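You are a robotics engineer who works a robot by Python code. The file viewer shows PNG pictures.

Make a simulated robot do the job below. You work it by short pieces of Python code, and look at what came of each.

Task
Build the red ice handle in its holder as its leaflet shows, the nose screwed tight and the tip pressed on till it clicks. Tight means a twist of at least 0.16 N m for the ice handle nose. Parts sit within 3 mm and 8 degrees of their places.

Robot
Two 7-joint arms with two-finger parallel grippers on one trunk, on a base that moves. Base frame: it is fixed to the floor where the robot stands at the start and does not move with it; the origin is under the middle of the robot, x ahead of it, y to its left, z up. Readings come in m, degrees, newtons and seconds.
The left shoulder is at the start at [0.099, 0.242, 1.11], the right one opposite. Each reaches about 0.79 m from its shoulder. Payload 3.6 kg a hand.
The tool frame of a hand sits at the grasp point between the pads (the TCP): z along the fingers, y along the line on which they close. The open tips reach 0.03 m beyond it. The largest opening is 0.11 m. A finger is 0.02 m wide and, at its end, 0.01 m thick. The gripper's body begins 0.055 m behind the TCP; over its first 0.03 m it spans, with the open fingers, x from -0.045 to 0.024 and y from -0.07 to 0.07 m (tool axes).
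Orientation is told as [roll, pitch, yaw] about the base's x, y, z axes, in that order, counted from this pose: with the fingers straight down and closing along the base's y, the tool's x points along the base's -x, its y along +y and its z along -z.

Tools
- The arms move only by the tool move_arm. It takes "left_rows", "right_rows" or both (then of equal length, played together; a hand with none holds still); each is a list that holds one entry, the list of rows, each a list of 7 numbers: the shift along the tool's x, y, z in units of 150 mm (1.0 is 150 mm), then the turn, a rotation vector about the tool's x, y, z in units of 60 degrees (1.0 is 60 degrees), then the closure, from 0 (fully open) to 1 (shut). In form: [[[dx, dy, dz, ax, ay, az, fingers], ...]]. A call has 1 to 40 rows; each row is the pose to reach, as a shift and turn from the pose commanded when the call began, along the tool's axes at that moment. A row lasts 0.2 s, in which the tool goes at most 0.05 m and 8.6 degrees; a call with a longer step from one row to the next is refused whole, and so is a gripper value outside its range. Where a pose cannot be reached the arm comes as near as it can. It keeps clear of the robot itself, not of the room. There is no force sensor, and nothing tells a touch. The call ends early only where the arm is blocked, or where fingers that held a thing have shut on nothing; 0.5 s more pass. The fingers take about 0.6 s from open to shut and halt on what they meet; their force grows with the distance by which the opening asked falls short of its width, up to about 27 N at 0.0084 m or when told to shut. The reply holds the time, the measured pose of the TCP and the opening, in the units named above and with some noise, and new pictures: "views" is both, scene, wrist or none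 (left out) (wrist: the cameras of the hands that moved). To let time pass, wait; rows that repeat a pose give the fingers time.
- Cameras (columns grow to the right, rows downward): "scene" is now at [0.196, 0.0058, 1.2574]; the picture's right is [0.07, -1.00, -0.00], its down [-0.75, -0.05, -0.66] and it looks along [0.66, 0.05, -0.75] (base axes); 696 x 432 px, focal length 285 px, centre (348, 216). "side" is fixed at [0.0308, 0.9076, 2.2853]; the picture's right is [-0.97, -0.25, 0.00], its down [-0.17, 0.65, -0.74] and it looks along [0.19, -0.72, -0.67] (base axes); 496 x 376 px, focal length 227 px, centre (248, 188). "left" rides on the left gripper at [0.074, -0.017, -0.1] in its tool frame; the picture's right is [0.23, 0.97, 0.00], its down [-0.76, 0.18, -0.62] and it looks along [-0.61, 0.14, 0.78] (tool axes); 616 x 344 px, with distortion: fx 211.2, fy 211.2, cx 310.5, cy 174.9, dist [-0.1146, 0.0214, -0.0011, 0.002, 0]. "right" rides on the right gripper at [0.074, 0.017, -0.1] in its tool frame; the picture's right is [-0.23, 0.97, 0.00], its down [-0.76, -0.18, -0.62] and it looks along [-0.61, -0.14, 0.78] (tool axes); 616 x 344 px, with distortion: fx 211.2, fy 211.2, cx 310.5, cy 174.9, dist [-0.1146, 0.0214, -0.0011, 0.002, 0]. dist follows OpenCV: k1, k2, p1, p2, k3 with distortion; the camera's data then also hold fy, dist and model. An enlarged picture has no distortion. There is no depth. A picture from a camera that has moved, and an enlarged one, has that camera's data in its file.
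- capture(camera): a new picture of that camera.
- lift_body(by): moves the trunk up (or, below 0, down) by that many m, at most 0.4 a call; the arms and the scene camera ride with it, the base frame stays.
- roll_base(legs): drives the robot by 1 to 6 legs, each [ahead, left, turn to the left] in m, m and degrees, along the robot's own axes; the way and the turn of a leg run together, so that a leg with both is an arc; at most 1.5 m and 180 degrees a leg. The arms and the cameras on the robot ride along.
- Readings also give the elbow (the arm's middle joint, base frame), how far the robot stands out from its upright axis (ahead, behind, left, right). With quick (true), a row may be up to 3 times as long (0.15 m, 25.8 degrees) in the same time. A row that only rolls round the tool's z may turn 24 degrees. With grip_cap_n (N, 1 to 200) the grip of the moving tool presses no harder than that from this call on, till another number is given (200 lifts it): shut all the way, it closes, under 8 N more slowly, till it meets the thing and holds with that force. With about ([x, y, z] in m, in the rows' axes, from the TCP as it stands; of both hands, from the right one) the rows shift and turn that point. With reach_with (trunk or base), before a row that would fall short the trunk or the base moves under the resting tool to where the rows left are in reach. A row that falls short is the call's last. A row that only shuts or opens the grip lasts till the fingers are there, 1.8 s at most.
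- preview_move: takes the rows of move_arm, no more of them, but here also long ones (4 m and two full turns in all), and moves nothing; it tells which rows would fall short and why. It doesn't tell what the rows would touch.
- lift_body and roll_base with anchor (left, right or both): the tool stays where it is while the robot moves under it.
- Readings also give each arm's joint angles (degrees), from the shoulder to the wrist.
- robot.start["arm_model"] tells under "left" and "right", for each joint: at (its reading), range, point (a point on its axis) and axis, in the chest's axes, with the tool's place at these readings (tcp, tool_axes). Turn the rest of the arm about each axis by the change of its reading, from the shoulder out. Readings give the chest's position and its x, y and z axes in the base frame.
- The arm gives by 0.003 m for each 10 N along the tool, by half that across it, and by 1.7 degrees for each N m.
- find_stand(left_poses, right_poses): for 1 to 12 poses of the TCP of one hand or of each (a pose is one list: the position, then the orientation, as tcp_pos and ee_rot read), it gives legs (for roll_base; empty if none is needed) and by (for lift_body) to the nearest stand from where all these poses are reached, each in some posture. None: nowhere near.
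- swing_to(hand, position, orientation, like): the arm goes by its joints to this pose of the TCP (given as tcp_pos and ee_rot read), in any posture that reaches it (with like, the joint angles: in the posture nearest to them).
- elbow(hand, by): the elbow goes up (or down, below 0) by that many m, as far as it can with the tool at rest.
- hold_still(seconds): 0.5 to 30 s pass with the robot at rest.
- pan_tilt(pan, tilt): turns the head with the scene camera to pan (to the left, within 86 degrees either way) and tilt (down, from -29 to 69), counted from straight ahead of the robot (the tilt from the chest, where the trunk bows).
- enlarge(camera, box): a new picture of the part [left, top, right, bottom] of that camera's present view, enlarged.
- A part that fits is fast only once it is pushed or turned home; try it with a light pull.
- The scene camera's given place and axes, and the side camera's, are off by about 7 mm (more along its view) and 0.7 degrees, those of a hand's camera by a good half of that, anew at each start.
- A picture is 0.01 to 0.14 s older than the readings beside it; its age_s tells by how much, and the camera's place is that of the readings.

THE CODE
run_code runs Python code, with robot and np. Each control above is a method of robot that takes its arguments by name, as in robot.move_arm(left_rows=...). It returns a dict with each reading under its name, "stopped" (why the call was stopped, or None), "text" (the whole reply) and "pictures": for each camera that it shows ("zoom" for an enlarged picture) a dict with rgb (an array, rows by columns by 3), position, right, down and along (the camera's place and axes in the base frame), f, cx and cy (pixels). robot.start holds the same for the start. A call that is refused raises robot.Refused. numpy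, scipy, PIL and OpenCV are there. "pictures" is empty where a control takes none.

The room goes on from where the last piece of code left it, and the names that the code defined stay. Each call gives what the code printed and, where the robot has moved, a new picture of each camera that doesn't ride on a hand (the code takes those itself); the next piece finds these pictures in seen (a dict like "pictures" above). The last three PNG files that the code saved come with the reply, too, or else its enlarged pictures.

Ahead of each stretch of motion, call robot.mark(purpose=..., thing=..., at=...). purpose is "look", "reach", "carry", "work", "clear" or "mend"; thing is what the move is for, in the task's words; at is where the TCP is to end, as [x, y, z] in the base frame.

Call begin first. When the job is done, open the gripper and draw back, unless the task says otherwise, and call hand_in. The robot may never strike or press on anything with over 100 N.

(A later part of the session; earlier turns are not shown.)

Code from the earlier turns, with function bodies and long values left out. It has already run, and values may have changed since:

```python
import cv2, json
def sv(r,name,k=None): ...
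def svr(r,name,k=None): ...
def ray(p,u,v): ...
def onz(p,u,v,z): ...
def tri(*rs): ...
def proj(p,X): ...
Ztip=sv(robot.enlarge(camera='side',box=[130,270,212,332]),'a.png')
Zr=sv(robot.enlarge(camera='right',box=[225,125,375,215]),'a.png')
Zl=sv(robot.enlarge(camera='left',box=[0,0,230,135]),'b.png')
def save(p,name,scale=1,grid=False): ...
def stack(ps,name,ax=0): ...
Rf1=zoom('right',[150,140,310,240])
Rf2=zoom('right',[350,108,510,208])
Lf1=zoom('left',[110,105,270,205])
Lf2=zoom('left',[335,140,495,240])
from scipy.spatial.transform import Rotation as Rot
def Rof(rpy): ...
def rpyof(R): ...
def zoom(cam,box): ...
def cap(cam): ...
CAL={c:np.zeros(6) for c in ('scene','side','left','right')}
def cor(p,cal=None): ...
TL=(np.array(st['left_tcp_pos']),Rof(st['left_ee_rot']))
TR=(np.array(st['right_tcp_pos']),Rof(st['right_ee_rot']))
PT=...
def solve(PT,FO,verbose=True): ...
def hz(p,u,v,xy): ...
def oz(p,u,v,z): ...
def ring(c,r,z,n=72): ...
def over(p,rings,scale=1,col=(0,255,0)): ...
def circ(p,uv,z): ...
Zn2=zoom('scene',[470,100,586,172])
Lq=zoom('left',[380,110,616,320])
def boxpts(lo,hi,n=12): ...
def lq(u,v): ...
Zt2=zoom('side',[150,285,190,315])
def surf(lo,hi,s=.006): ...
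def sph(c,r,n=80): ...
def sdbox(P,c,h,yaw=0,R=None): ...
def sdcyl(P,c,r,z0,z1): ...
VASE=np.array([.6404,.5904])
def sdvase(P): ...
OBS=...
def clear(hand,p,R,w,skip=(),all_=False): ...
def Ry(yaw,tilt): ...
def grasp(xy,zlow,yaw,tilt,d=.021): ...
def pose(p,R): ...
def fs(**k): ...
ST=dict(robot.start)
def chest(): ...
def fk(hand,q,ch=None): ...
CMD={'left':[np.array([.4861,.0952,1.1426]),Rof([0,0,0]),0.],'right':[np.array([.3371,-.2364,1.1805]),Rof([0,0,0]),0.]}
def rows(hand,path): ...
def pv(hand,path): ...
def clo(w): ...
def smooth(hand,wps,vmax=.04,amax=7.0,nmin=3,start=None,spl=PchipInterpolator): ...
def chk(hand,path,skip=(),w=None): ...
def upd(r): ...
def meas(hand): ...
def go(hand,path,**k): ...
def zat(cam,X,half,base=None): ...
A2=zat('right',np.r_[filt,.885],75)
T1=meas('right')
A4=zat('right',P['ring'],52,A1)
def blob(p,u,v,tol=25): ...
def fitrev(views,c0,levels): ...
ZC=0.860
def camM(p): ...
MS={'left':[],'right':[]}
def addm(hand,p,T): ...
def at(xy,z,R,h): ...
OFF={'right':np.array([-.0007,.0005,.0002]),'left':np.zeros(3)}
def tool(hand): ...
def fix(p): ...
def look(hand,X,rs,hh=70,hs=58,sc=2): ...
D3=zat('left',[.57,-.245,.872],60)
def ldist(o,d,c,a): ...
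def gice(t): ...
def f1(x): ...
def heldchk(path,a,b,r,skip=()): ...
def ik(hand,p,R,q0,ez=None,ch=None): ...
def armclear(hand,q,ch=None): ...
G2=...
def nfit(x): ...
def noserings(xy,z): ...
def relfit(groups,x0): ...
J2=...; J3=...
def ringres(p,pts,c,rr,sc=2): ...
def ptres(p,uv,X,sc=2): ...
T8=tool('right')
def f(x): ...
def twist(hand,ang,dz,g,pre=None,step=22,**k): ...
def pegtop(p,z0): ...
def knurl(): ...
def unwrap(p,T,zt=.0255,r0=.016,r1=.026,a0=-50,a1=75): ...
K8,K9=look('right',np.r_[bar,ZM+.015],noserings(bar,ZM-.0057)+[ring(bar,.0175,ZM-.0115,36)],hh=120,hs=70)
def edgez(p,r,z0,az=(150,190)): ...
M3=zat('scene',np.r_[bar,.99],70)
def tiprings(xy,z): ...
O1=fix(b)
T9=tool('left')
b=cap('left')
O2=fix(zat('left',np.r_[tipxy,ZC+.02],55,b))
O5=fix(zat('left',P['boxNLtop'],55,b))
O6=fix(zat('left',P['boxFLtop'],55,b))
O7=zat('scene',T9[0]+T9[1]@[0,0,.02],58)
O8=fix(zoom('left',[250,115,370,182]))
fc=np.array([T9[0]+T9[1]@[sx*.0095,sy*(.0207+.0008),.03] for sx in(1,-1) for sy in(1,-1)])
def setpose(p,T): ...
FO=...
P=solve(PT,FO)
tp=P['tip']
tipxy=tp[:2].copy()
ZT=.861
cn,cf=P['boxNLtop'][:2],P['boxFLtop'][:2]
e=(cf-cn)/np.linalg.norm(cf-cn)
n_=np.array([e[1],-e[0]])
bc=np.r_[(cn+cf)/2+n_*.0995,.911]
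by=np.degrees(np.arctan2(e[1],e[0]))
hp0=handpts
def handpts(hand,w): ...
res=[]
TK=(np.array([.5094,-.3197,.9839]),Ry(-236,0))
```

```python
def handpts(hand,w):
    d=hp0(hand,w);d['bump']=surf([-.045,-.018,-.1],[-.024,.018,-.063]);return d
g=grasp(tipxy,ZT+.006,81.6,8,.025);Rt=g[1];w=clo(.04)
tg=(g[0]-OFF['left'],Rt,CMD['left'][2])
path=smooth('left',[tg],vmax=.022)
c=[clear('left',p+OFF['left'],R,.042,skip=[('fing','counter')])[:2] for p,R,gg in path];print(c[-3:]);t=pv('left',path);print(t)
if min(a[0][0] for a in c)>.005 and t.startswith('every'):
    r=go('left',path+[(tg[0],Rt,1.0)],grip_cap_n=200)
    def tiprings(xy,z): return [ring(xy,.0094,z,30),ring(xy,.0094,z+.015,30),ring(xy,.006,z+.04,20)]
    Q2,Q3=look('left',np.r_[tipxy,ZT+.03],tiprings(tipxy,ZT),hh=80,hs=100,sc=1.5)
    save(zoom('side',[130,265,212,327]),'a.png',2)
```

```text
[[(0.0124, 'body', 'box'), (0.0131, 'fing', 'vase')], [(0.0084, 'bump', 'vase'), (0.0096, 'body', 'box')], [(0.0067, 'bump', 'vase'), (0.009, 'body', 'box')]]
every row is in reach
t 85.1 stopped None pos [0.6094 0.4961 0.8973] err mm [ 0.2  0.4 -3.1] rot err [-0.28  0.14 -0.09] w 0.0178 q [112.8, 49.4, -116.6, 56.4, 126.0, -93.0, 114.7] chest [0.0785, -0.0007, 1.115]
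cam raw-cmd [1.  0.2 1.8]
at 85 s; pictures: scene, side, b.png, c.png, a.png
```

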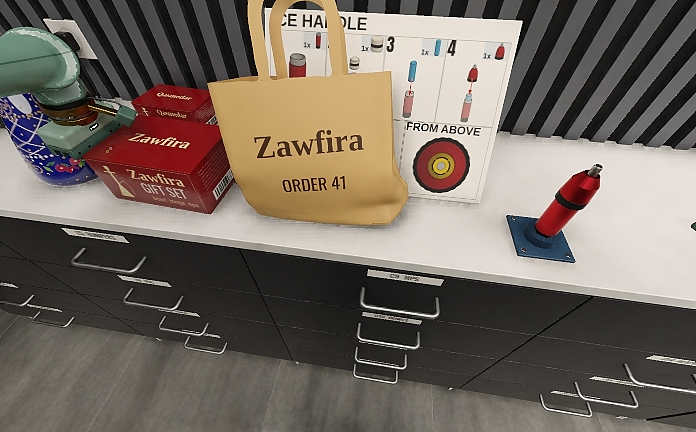

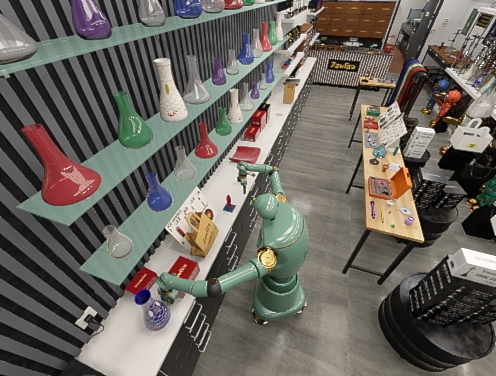

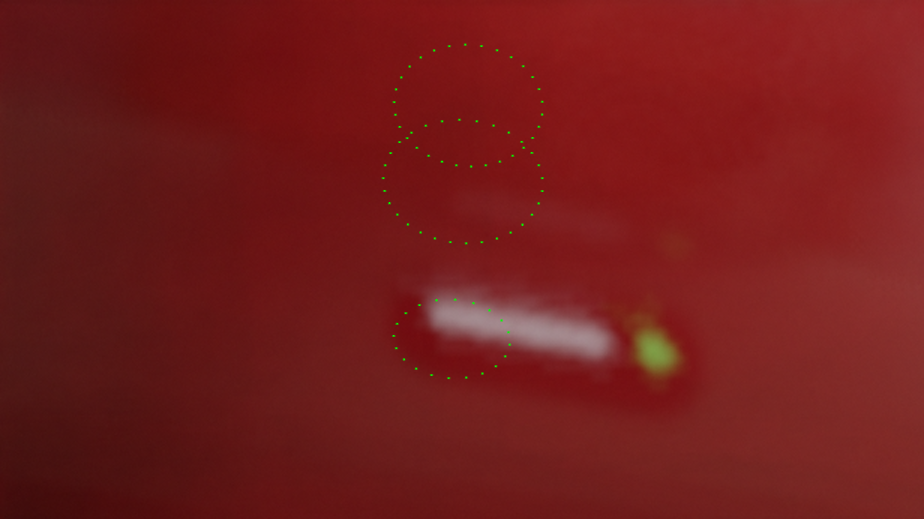

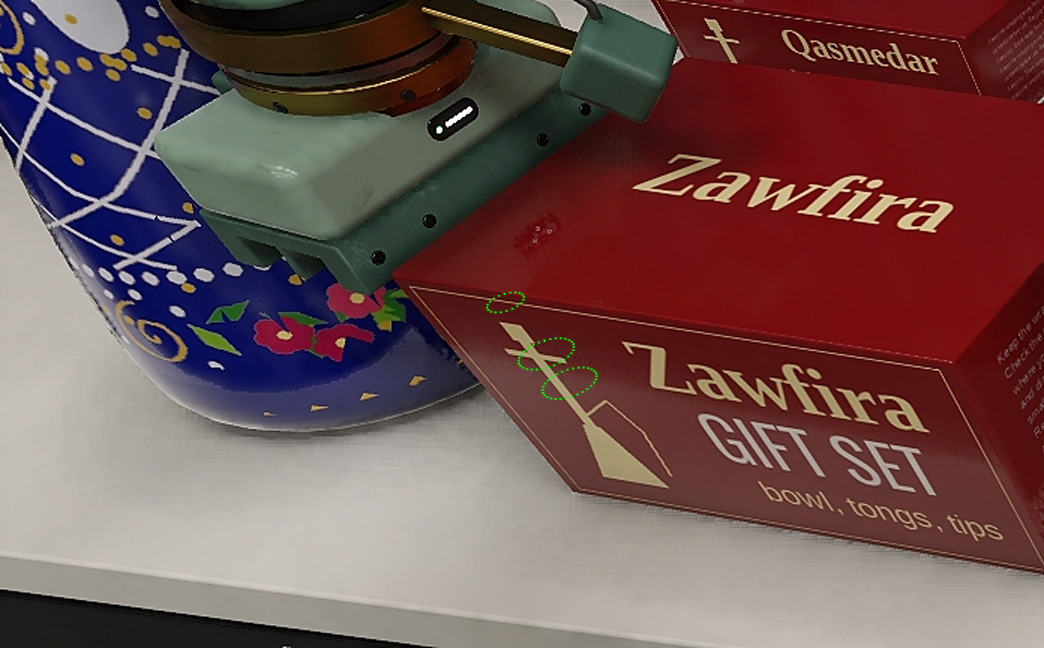

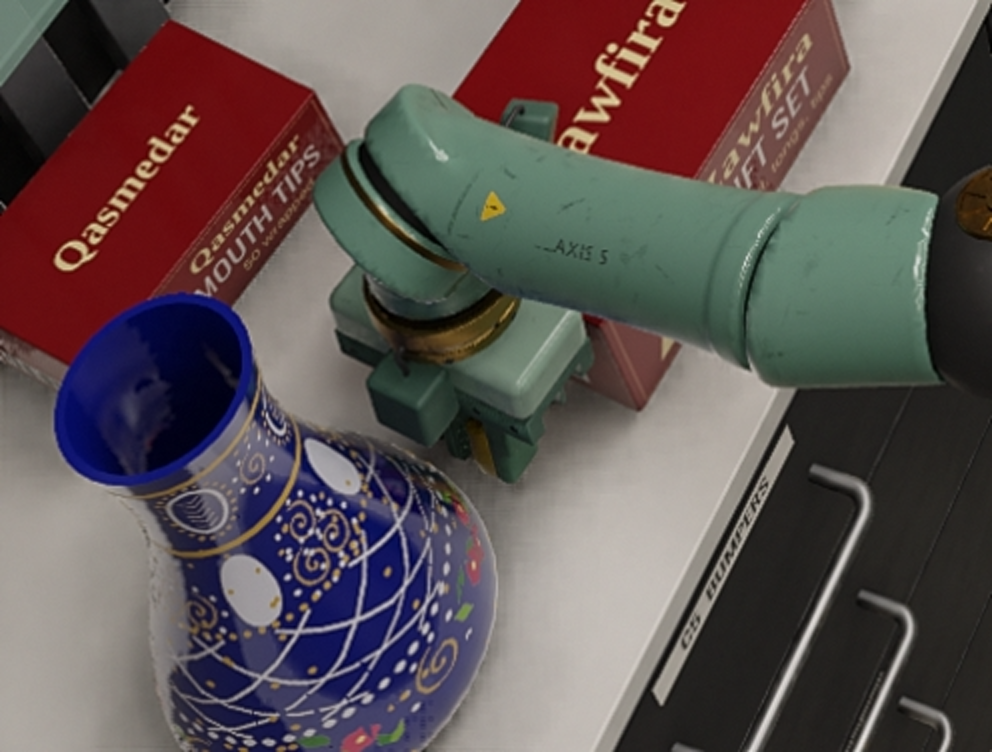

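```python
T10=tool('left');hb=T10[1].T@(np.r_[tipxy,ZT]-T10[0]);print(hb);hb[1]=0
bar=np.array([.5085,-.3195]);c0=CMD['left'][0];Rp=Ry(30,8)
ch=(chest()[0]+[0,-.28,0],chest()[1])
for ez in(1.15,1.2,1.25):
    q,c=ik('left',at(bar,1.027,Rp,hb),Rp,[130,20,-98,70,160,-110,150],ez,ch);print(q.round(0),round(c,3),armclear('left',q,ch))
end=np.array([.425,.2,1.075])
path=smooth('left',[(c0+[-.004,.002,.055],Rt,1),(c0+[-.045,-.002,.125],Ry(78,8),1),(np.array([.47,.38,1.065]),Ry(58,8),1),(end,Ry(40,8),1)],vmax=.035)
c=[clear('left',p+OFF['left'],R,.02,skip=[('fing','counter')])[0] for p,R,gg in path];print(c);t=pv('left',path+[(at(bar+[0,.28],1.027,Rp,hb),Rp,1),(at(bar+[0,.28],.995,Rp,hb),Rp,1)]);print(t)
print('roll',min(clear('left',end-[0,y,0],Ry(40,8),.02)[0] for y in np.arange(0,.3,.02)),min(clear('right',CMD['right'][0]-[0,y,0],CMD['right'][1],.11)[0] for y in np.arange(0,.3,.02)))
if min(a[0] for a in c)>.005 and t.startswith('every'):
    robot.mark(purpose='carry',thing='yellow tip',at=[float(x) for x in at(bar,1.026,Rp,hb)])
    r=go('left',path)
    T=tool('left');tb=T[0]+T[1]@hb
    Q4,Q5=look('left',tb+[0,0,.02],tiprings(tb,tb[2]),hh=80,hs=58,sc=2)
    save(zoom('side',[160,195,242,257]),'a.png',2)
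```

```text
[ 0.0017 -0.      0.0372]
[ 108.   -2.  -70.   77.  144. -149.  168.] 0.0 ([(0.054, 'upper', 'bag'), (0.064, 'fore', 'bag')], array([ 0.4062, -0.0746,  1.15  ]))
[ 119.    1.  -84.   77.  142. -127.  152.] 0.0 ([(0.071, 'fore', 'shelf'), (0.082, 'upper', 'bag')], array([ 0.3968, -0.0629,  1.2   ]))
[ 130.    0. -100.   77.  146. -109.  139.] 0.0 ([(0.071, 'fore', 'shelf'), (0.128, 'upper', 'bag')], array([ 0.3769, -0.0649,  1.25  ]))
[(0.0097, 'bump', 'vase'), (0.0137, 'fing', 'vase'), (0.0216, 'fing', 'vase'), (0.0337, 'fing', 'box'), (0.0417, 'fing', 'box'), (0.0478, 'fing', 'box'), (0.0597, 'fing', 'box'), (0.0723, 'fing', 'box'), (0.0823, 'fing', 'box'), (0.0899, 'fing', 'box'), (0.0768, 'body', 'bag'), (0.0644, 'body', 'bag'), (0.0495, 'body', 'bag'), (0.0507, 'body', 'bag'), (0.052, 'body', 'bag'), (0.0521, 'body', 'bag')]
every row is in reach
roll (0.037, 'body', 'bag') (0.1093, 'wrist', 'shelf')
t 88.7 stopped None pos [0.4239 0.2006 1.075 ] err mm [-1.1  0.6 -0. ] rot err [0.02 0.28 0.23] w 0.0178 q [146.2, 45.3, -110.2, 121.2, 148.5, -107.4, 144.0] chest [0.0798, -0.0014, 1.115]
cam raw-cmd [ 0.4 -0.4  2.1]
at 89 s; pictures: scene, side, b.png, c.png, a.png
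```

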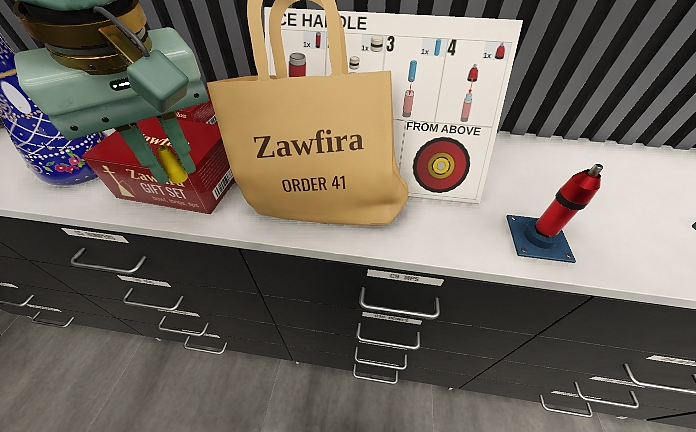

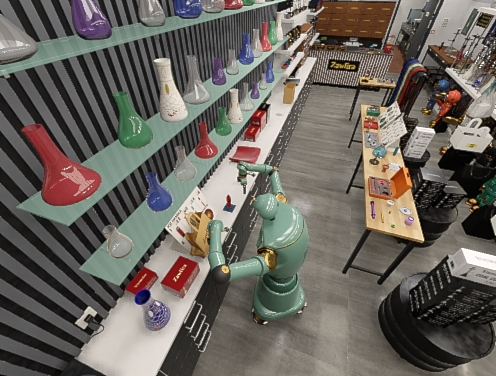

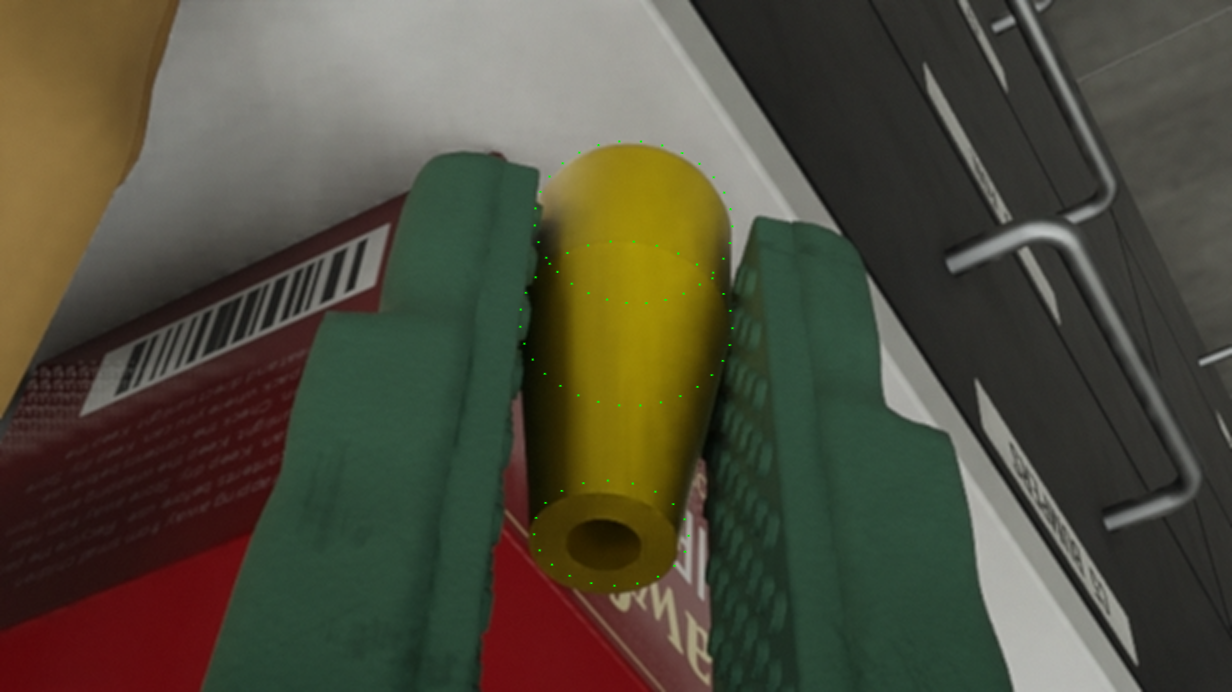

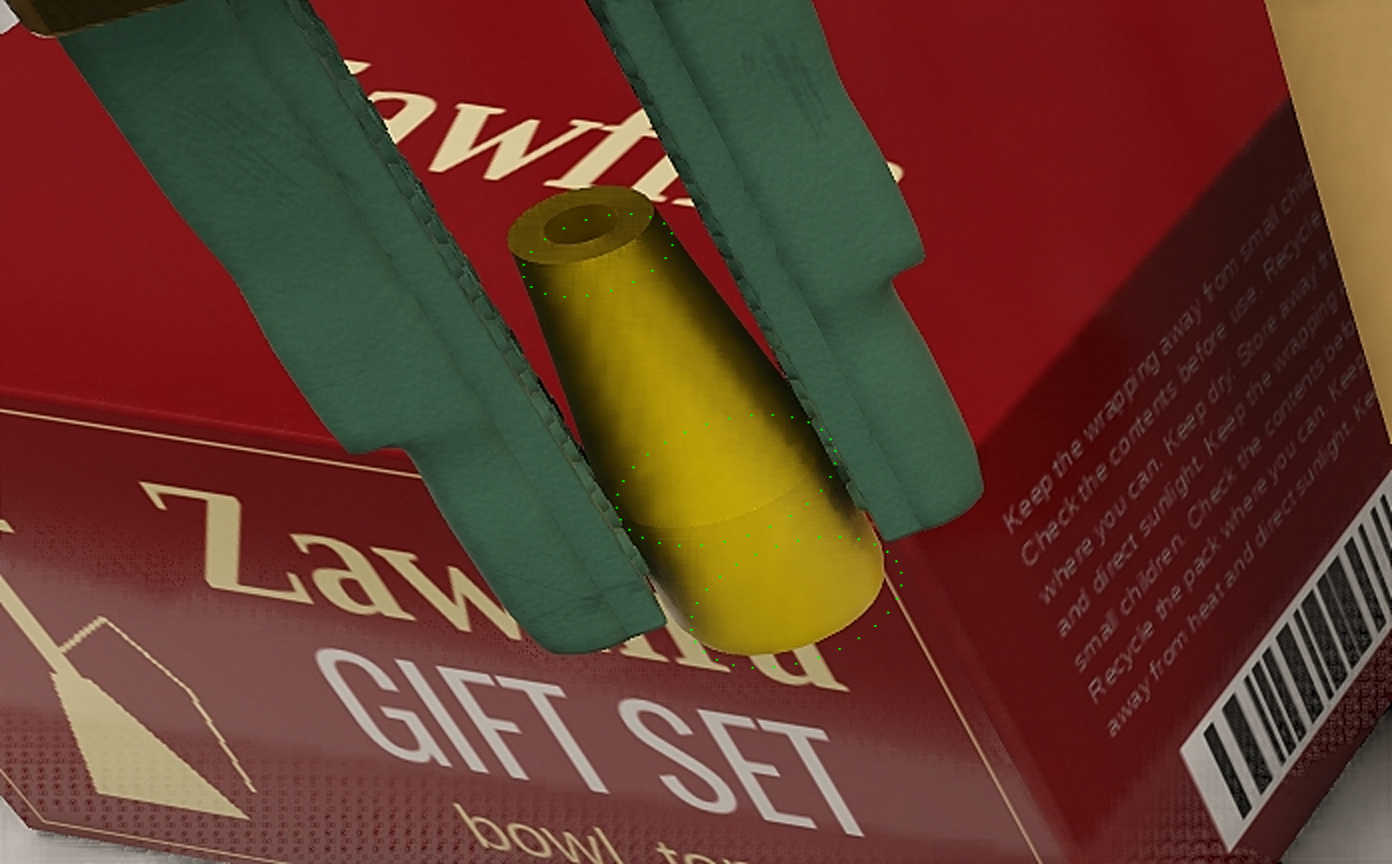

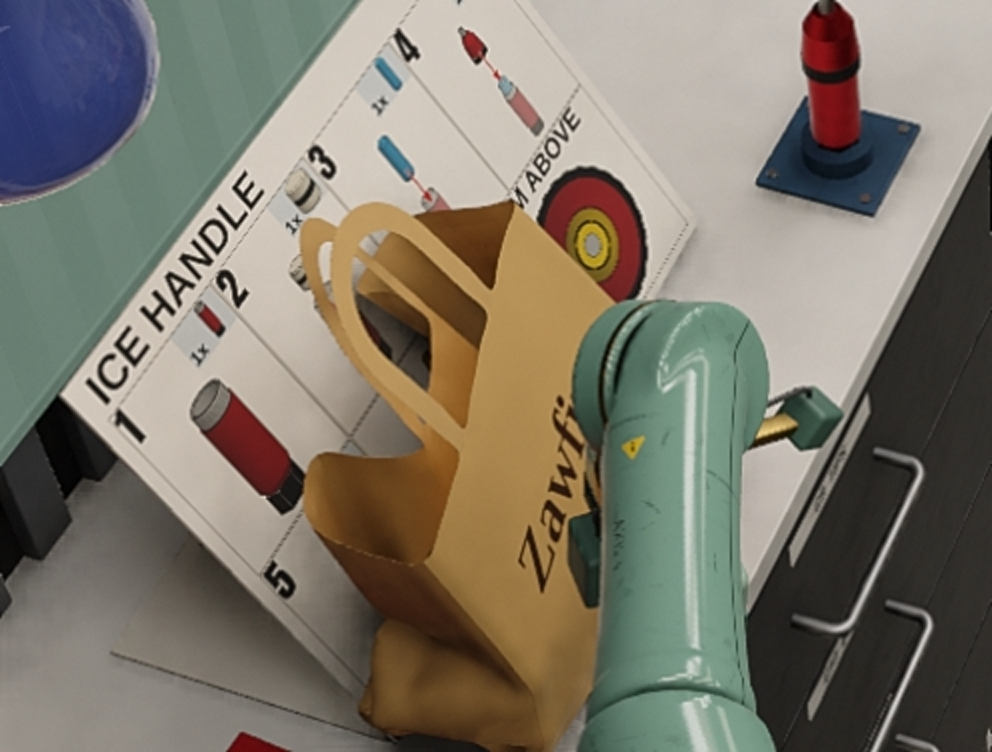

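```python
b0=np.array(ST['robot x, y, heading'])
r=robot.roll_base(legs=[[0,-.28,0]]);upd(r);print(r['text'])
b1=np.array(ST['robot x, y, heading']);Rz=Rot.from_euler('z',b1[2]-b0[2],degrees=True).as_matrix()
for h in CMD:
    CMD[h][0]=Rz@(CMD[h][0]-np.r_[b0[:2],0])+np.r_[b1[:2],0];CMD[h][1]=Rz@CMD[h][1];print(h,(meas(h)[0]-CMD[h][0])*1000,rpyof(CMD[h][1]))
OFF['left']=np.array([-.0005,.0002,-.0005])
U1=zat('scene',np.r_[bar,.98],70)
save(over(U1,noserings(bar,.9535),2),'a.png');save(over(fix(cap('right')),noserings(bar,.9535),2),'b.png');save(over(fix(cap('left')),noserings(bar,.9535),2),'c.png')
```

```text
time_s: 91.2
left_tcp_pos: [0.4245, -0.0799, 1.0742]
left_ee_rot: [0.2, -7.8, 40.2]
left_gripper_width: 0.0178
left_joint angles: [146.2, 45.4, -110.3, 121.2, 148.5, -107.5, 144.0]
left_elbow: [0.2777, 0.1618, 1.268]
right_tcp_pos: [0.4027, -0.6646, 1.0787]
right_ee_rot: [0.1, 0.1, 26.3]
right_gripper_width: 0.1094
right_joint angles: [117.7, 76.8, -75.9, 115.4, -136.7, 151.7, 133.0]
right_elbow: [0.1909, -0.8202, 1.1412]
trunk travel left (down, up): [-0.228, 0.535]
robot x, y, heading: [0.0028, -0.2796, 0.0]
stands out: [0.473, 0.271, 0.514, 0.608]
chest position: [0.0801, -0.282, 1.1147]
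chest axes: [[0.9756, 0.0015, -0.2198], [-0.0014, 1.0, 0.0006], [0.2198, -0.0003, 0.9756]]
head pan, tilt: [4.1, 48.7]
left [-0.6489  0.1368 -0.8   ] [ 0.  -8.  39.9]
right [ 0.8809 -0.9074  0.4239] [ 0.   0.  26.4]
at 91 s; pictures: scene, side, a.png, b.png, c.png
```

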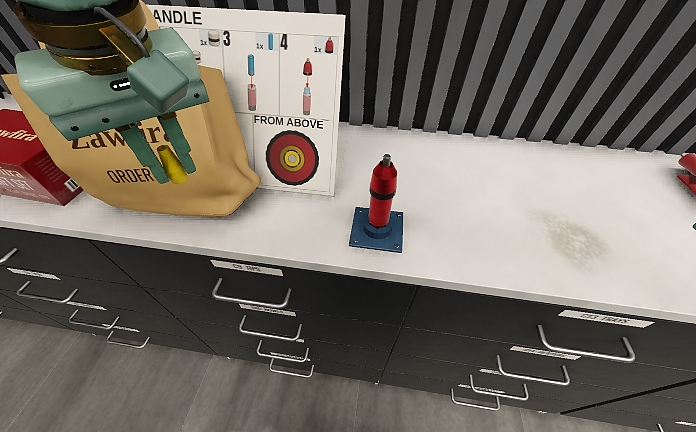

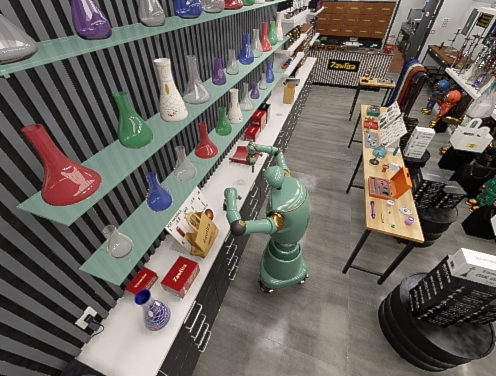

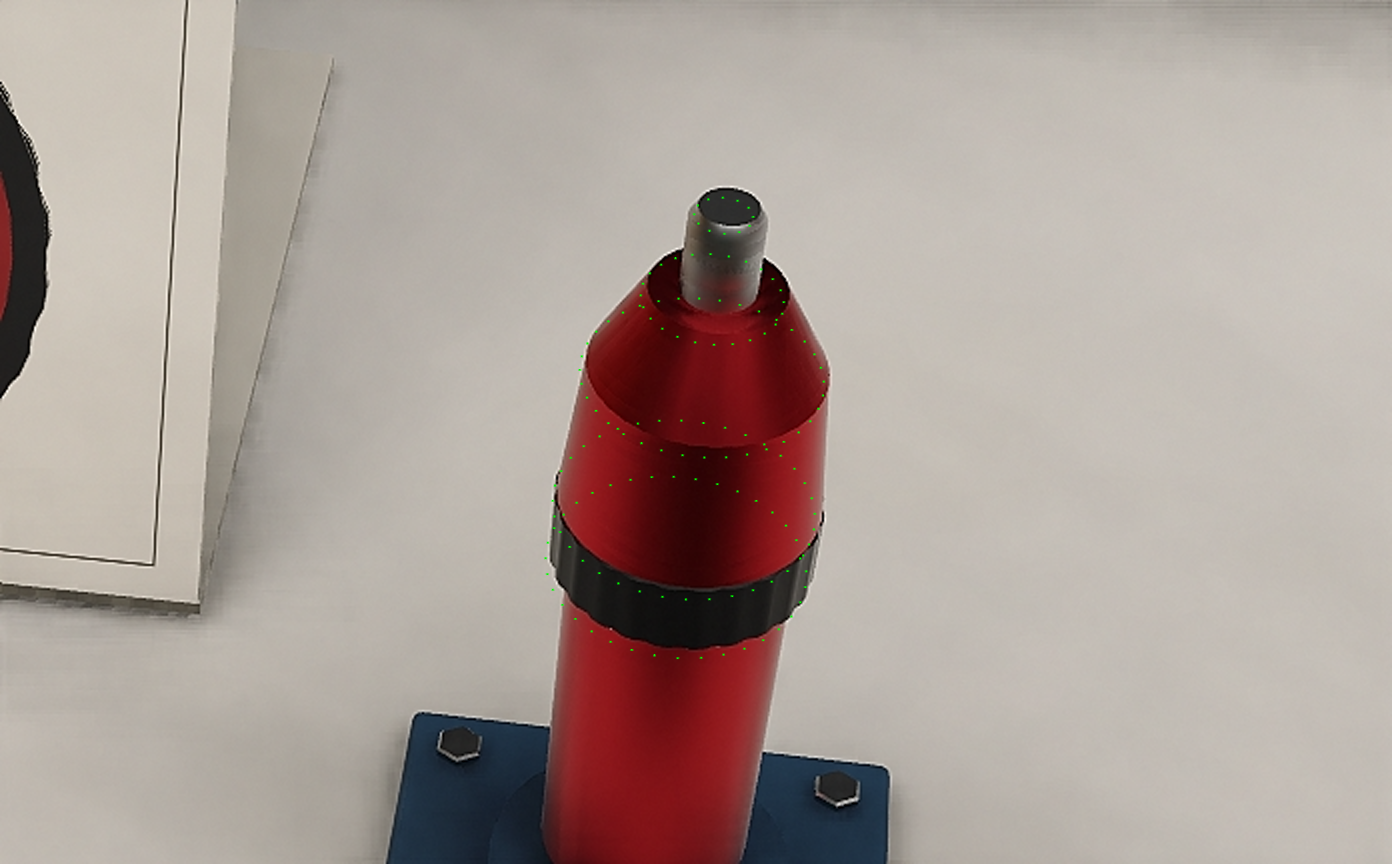

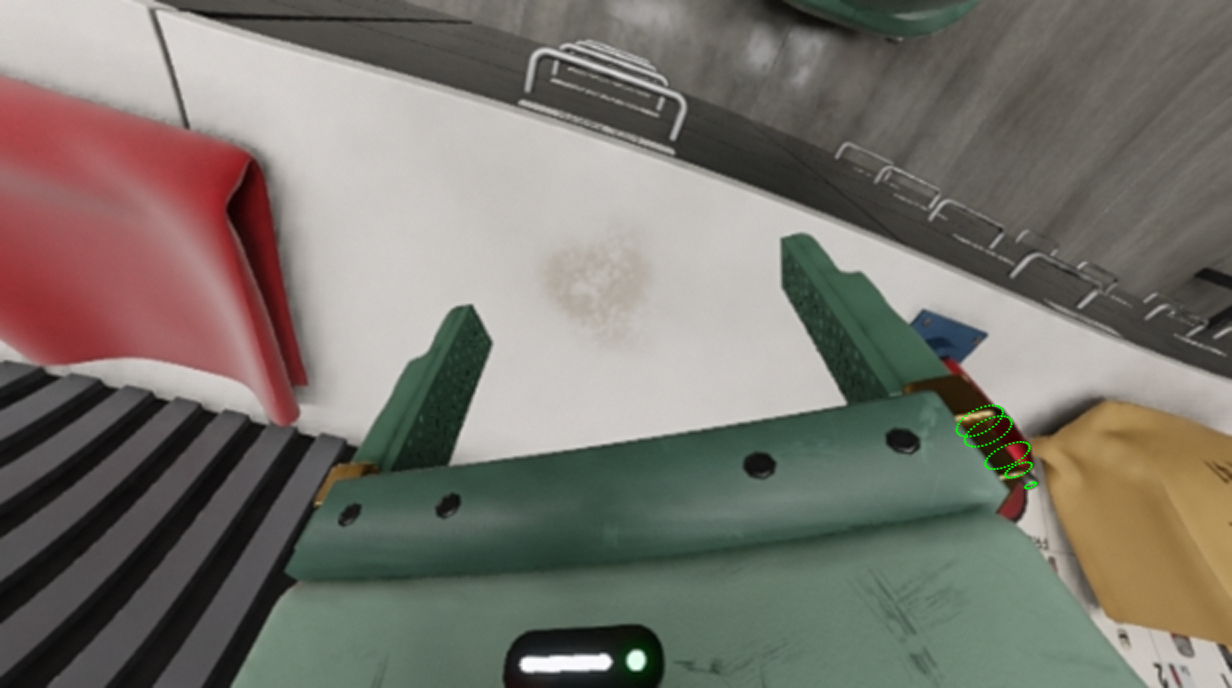

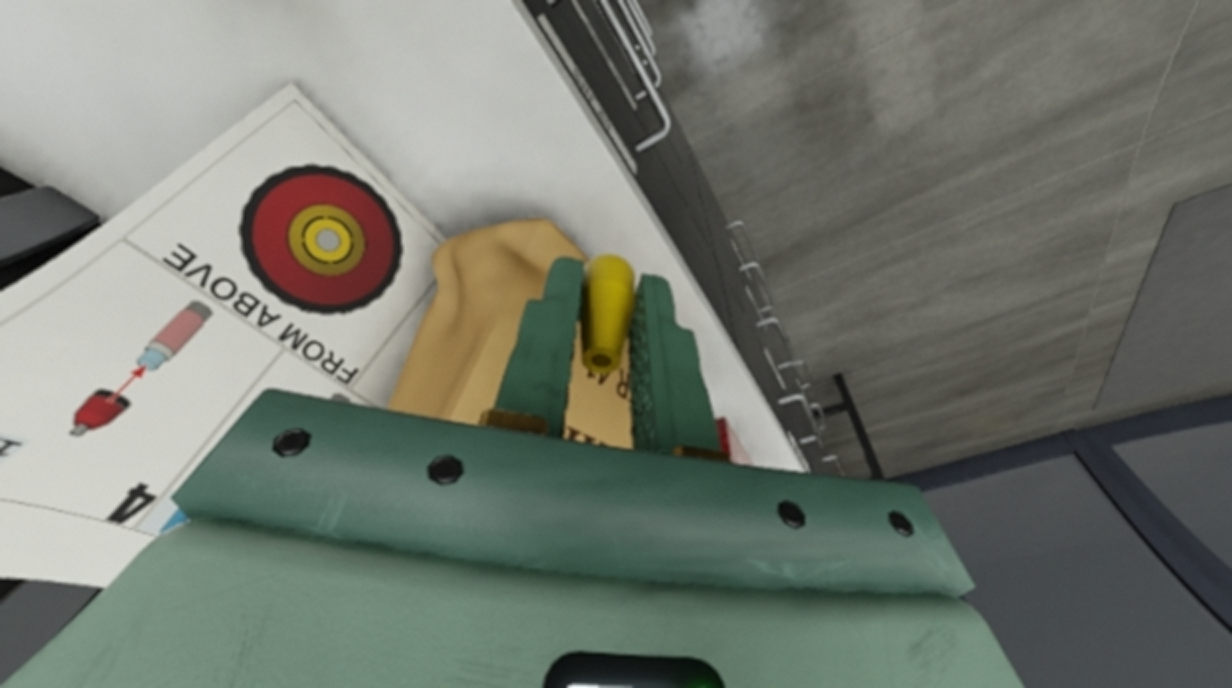

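```python
peg,e=tri(ray(cor(M3),835/2,268/2),ray(cor(U1),730/2,206/2));print(peg,e)
end=at(peg,peg[2]+.010,Rp,hb)-OFF['left']
path=smooth('left',[(end+[-.014,.045,.014],Ry(31,8),1),(end,Rp,1)],vmax=.035)
c=chk('left',path,w=.02);t=pv('left',path+[(end-[0,0,.035],Rp,1)]);print(c,t)
if c[1][0][0][0]>.02 and t.startswith('every'):
    r=go('left',path)
    def tiprings(xy,z): return [ring(xy,.0093,z,30),ring(xy,.0094,z+.015,30),ring(xy,.0058,z+.041,20)]
    T=tool('left');tb=T[0]+T[1]@hb
    V2,V3=look('left',peg+[0,0,.008],tiprings(tb,tb[2])+noserings(peg,peg[2]-.066)[2:],hh=105,hs=58,sc=2)
    V4=fix(zat('right',peg,52));save(over(V4,tiprings(tb,tb[2])+noserings(peg,peg[2]-.066)[2:],2),'a.png')
```

```text
[ 0.5099 -0.3205  1.0197] [0.0002429721989188345, 0.00024297219891889534]
(10, [((0.0432, 'fing', 'ice'), 9), ((0.0458, 'fing', 'ice'), 8), ((0.0536, 'fing', 'ice'), 7)]) every row is in reach
t 93.6 stopped None pos [ 0.5067 -0.3211  1.0661] err mm [-0.7  1.3 -1.2] rot err [-0.01  0.22  0.21] w 0.0178 q [133.0, -0.4, -103.6, 76.4, 148.6, -105.4, 135.8] chest [0.0795, -0.2811, 1.1152]
cam raw-cmd [ 0.4 -1.5 -0.5]
at 94 s; pictures: scene, side, b.png, c.png, a.png
```

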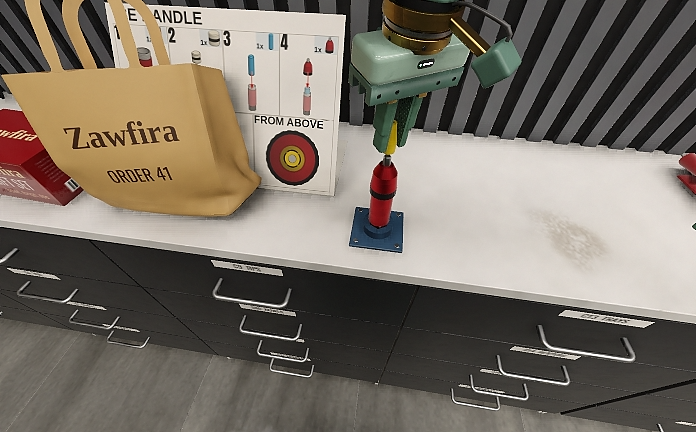

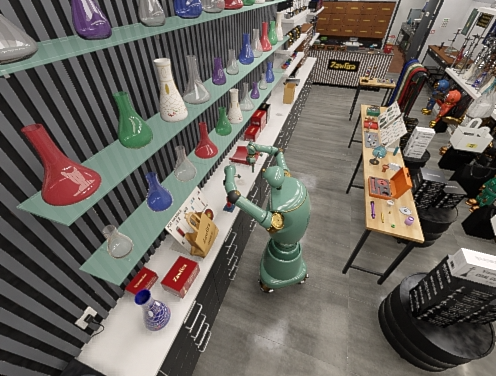

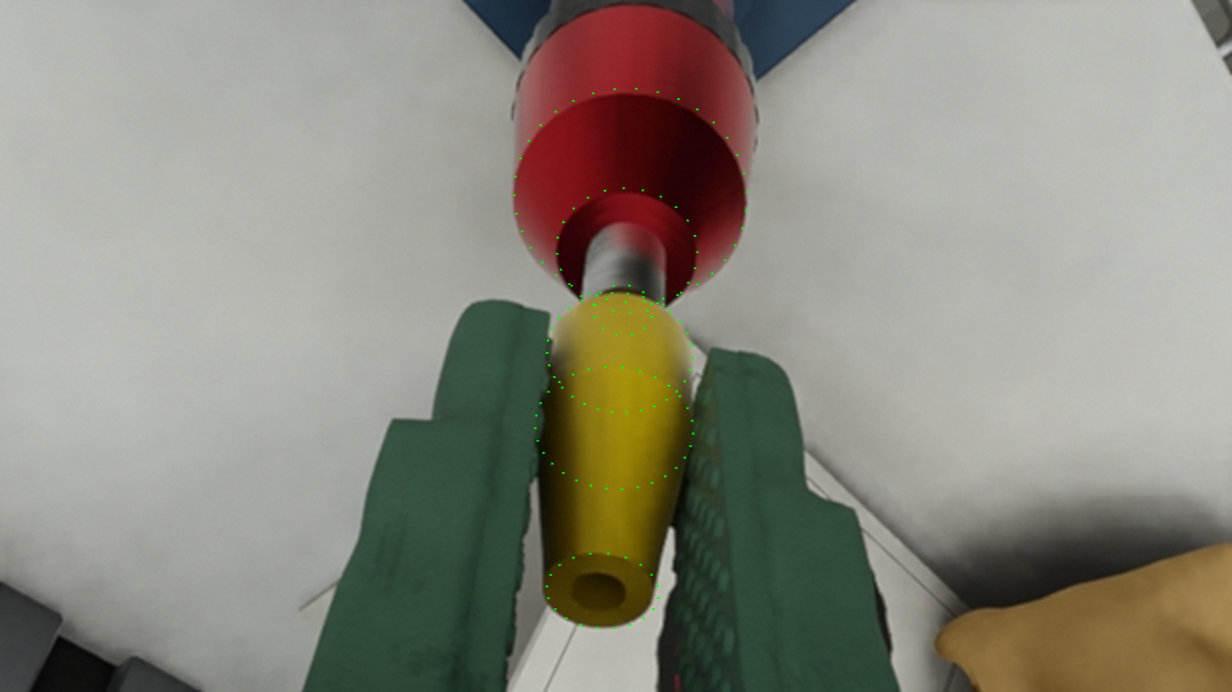

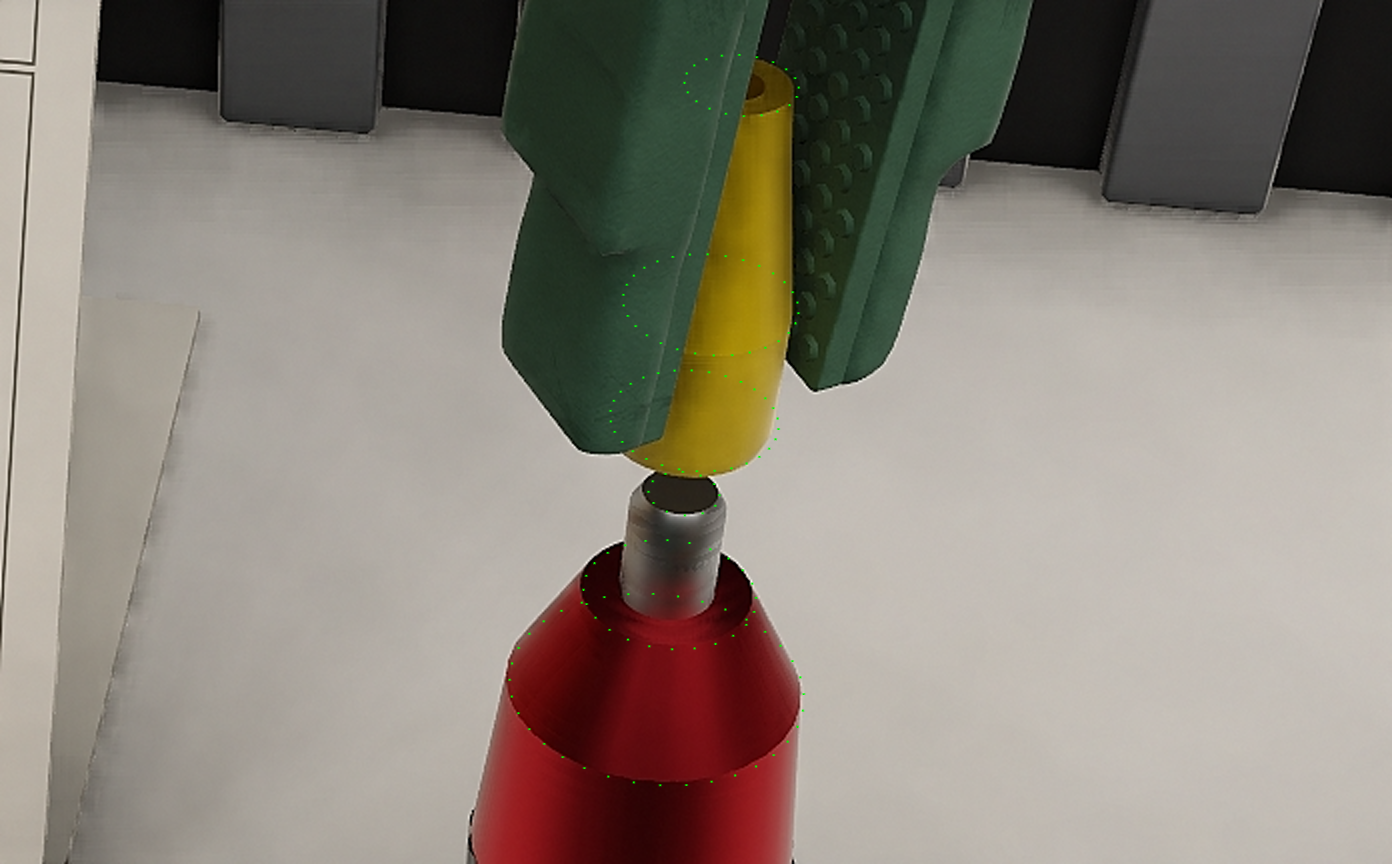

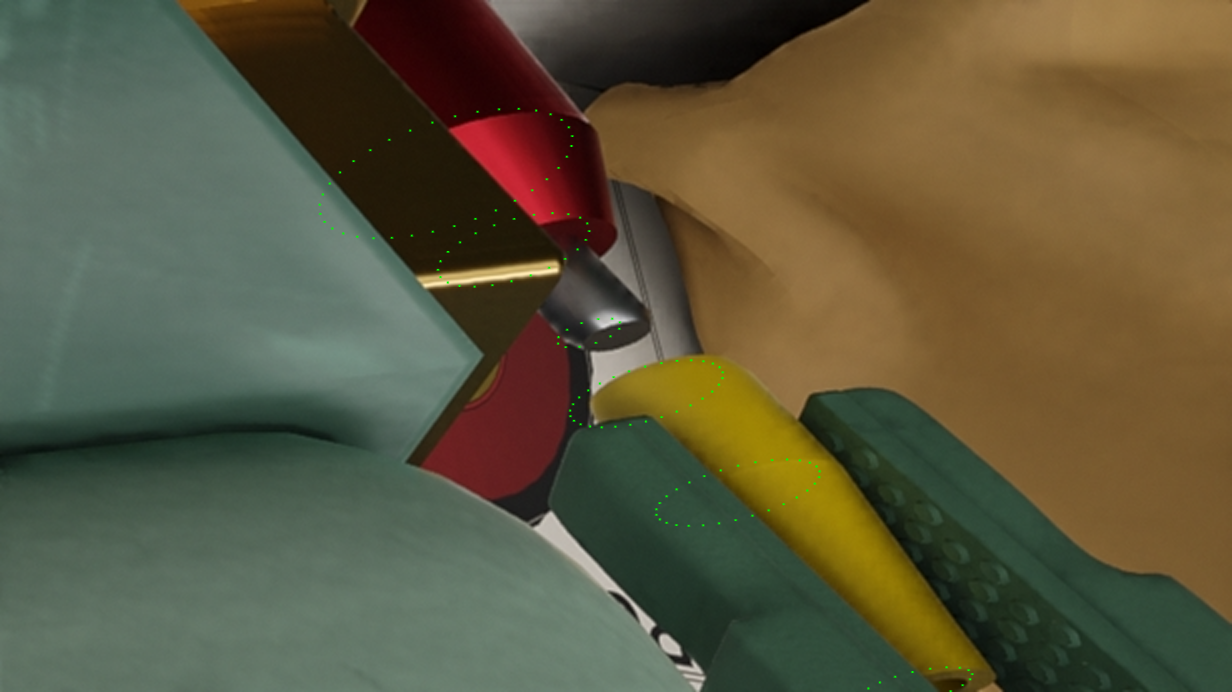

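```python
c0=CMD['left'][0]+np.array([-.0002,-.0003,0]);hov=c0.copy()
path=[(c0-[0,0,z],Rp,1) for z in (.004,.009,.013,.018,.022,.026,.0296)]
robot.mark(purpose='work',thing='yellow tip',at=[float(x) for x in c0-[0,0,.0236]])
r=go('left',path)
ZS=peg[2]-.0143
X2,X3=look('left',peg+[0,0,-.005],tiprings(peg,ZS)+noserings(peg,peg[2]-.066)[2:4],hh=105,hs=58,sc=2)
X4=fix(zat('right',peg,52));save(X4,'a.png',2)
```

```text
t 95.3 stopped None pos [ 0.5065 -0.3219  1.0434] err mm [-0.7  0.8  5.7] rot err [-0.22 -0.01  0.47] w 0.0178 q [130.8, 0.1, -104.3, 78.8, 144.6, -102.1, 136.1] chest [0.0777, -0.2808, 1.116]
cam raw-cmd [ 0.5 -0.6  7.3]
at 95 s; pictures: scene, side, b.png, c.png, a.png
```

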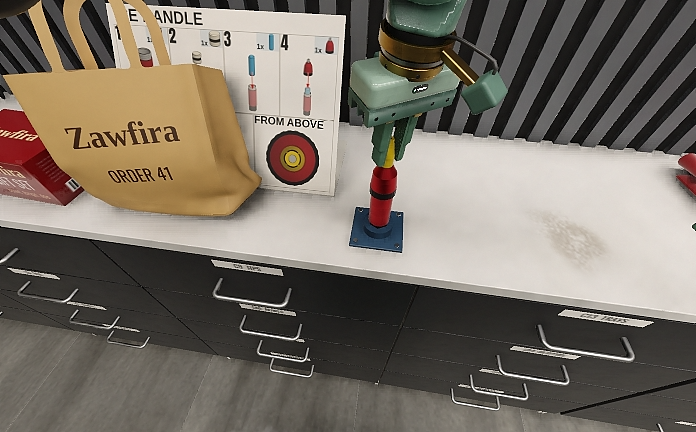

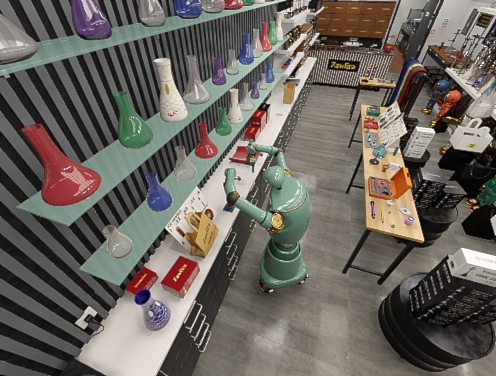

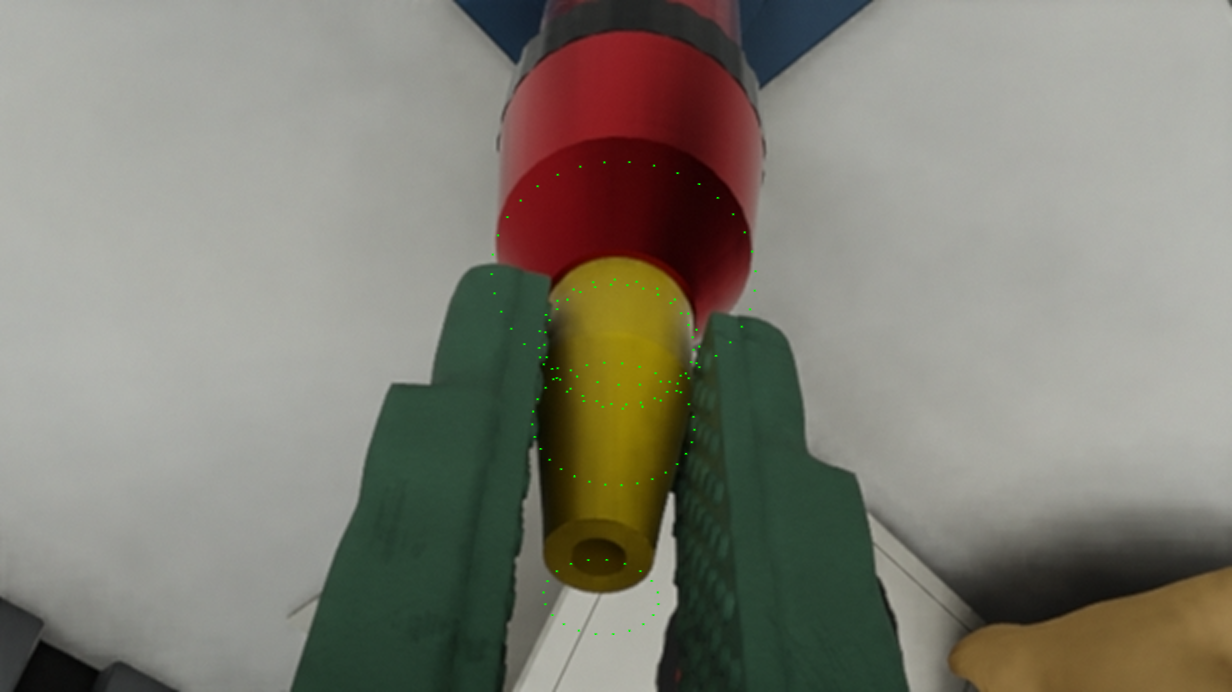

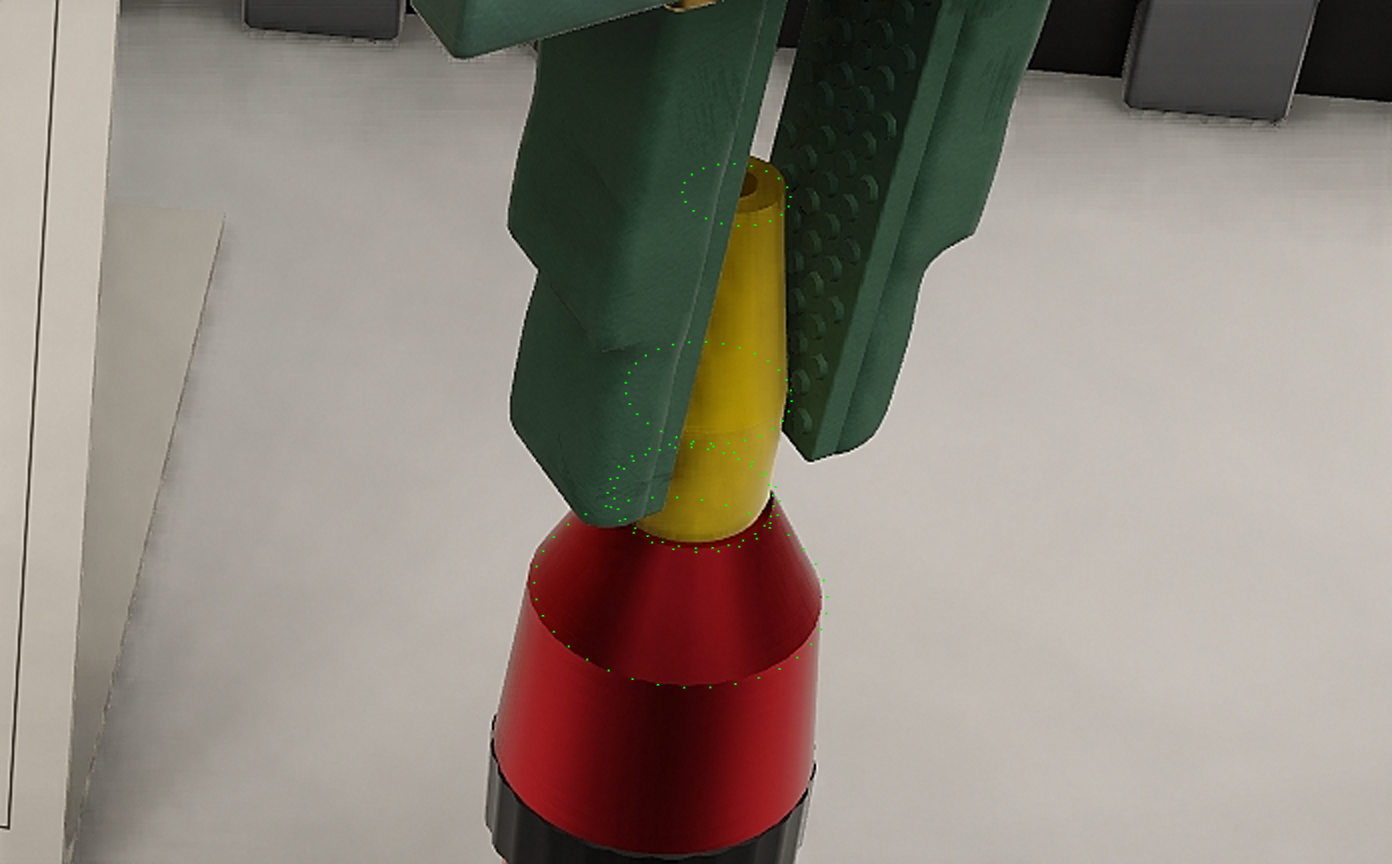

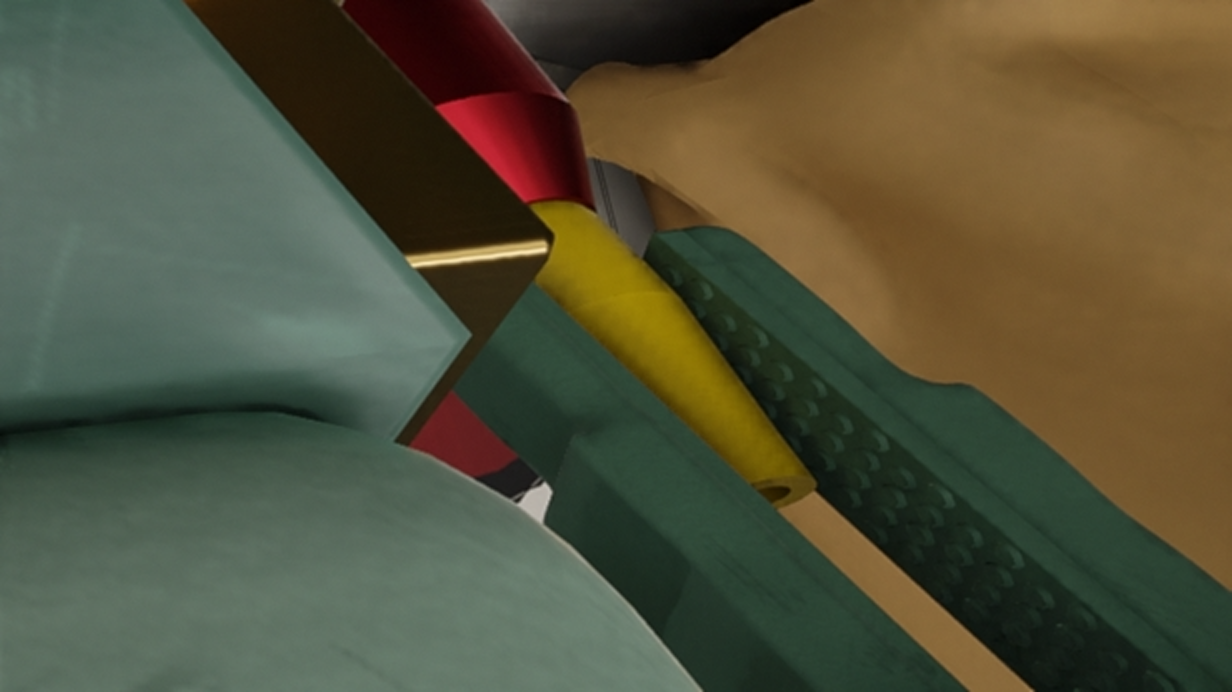

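```python
def gapcrop(ps):
    out=[]
    for p in ps:
        u,v=proj(cor(p),np.r_[peg[:2],ZS])[0];u=int(u);v=int(v)
        c=p['rgb'][v-45:v+45,u-70:u+70];c=(255*(c/255.)**.65).astype(np.uint8);out.append(cv2.resize(c,None,fx=4,fy=4,interpolation=cv2.INTER_CUBIC))
    return np.concatenate(out,1)
r=go('left',[(hov-[0,0,z],Rp,1) for z in (.0315,.033)])
X5=zat('scene',peg+[0,0,-.005],58);X6=fix(zat('right',peg,52))
stack([gapcrop([X3,X4]),gapcrop([X5,X6])],'a.png')
```

```text
t 96.0 stopped None pos [ 0.507 -0.321  1.043] err mm [-0.2  1.7  8.7] rot err [-0.17 -0.1   0.47] w 0.0179 q [130.7, 0.1, -104.4, 78.9, 144.4, -102.0, 136.1] chest [0.0777, -0.2807, 1.1159]
at 96 s; pictures: scene, side, a.png
```

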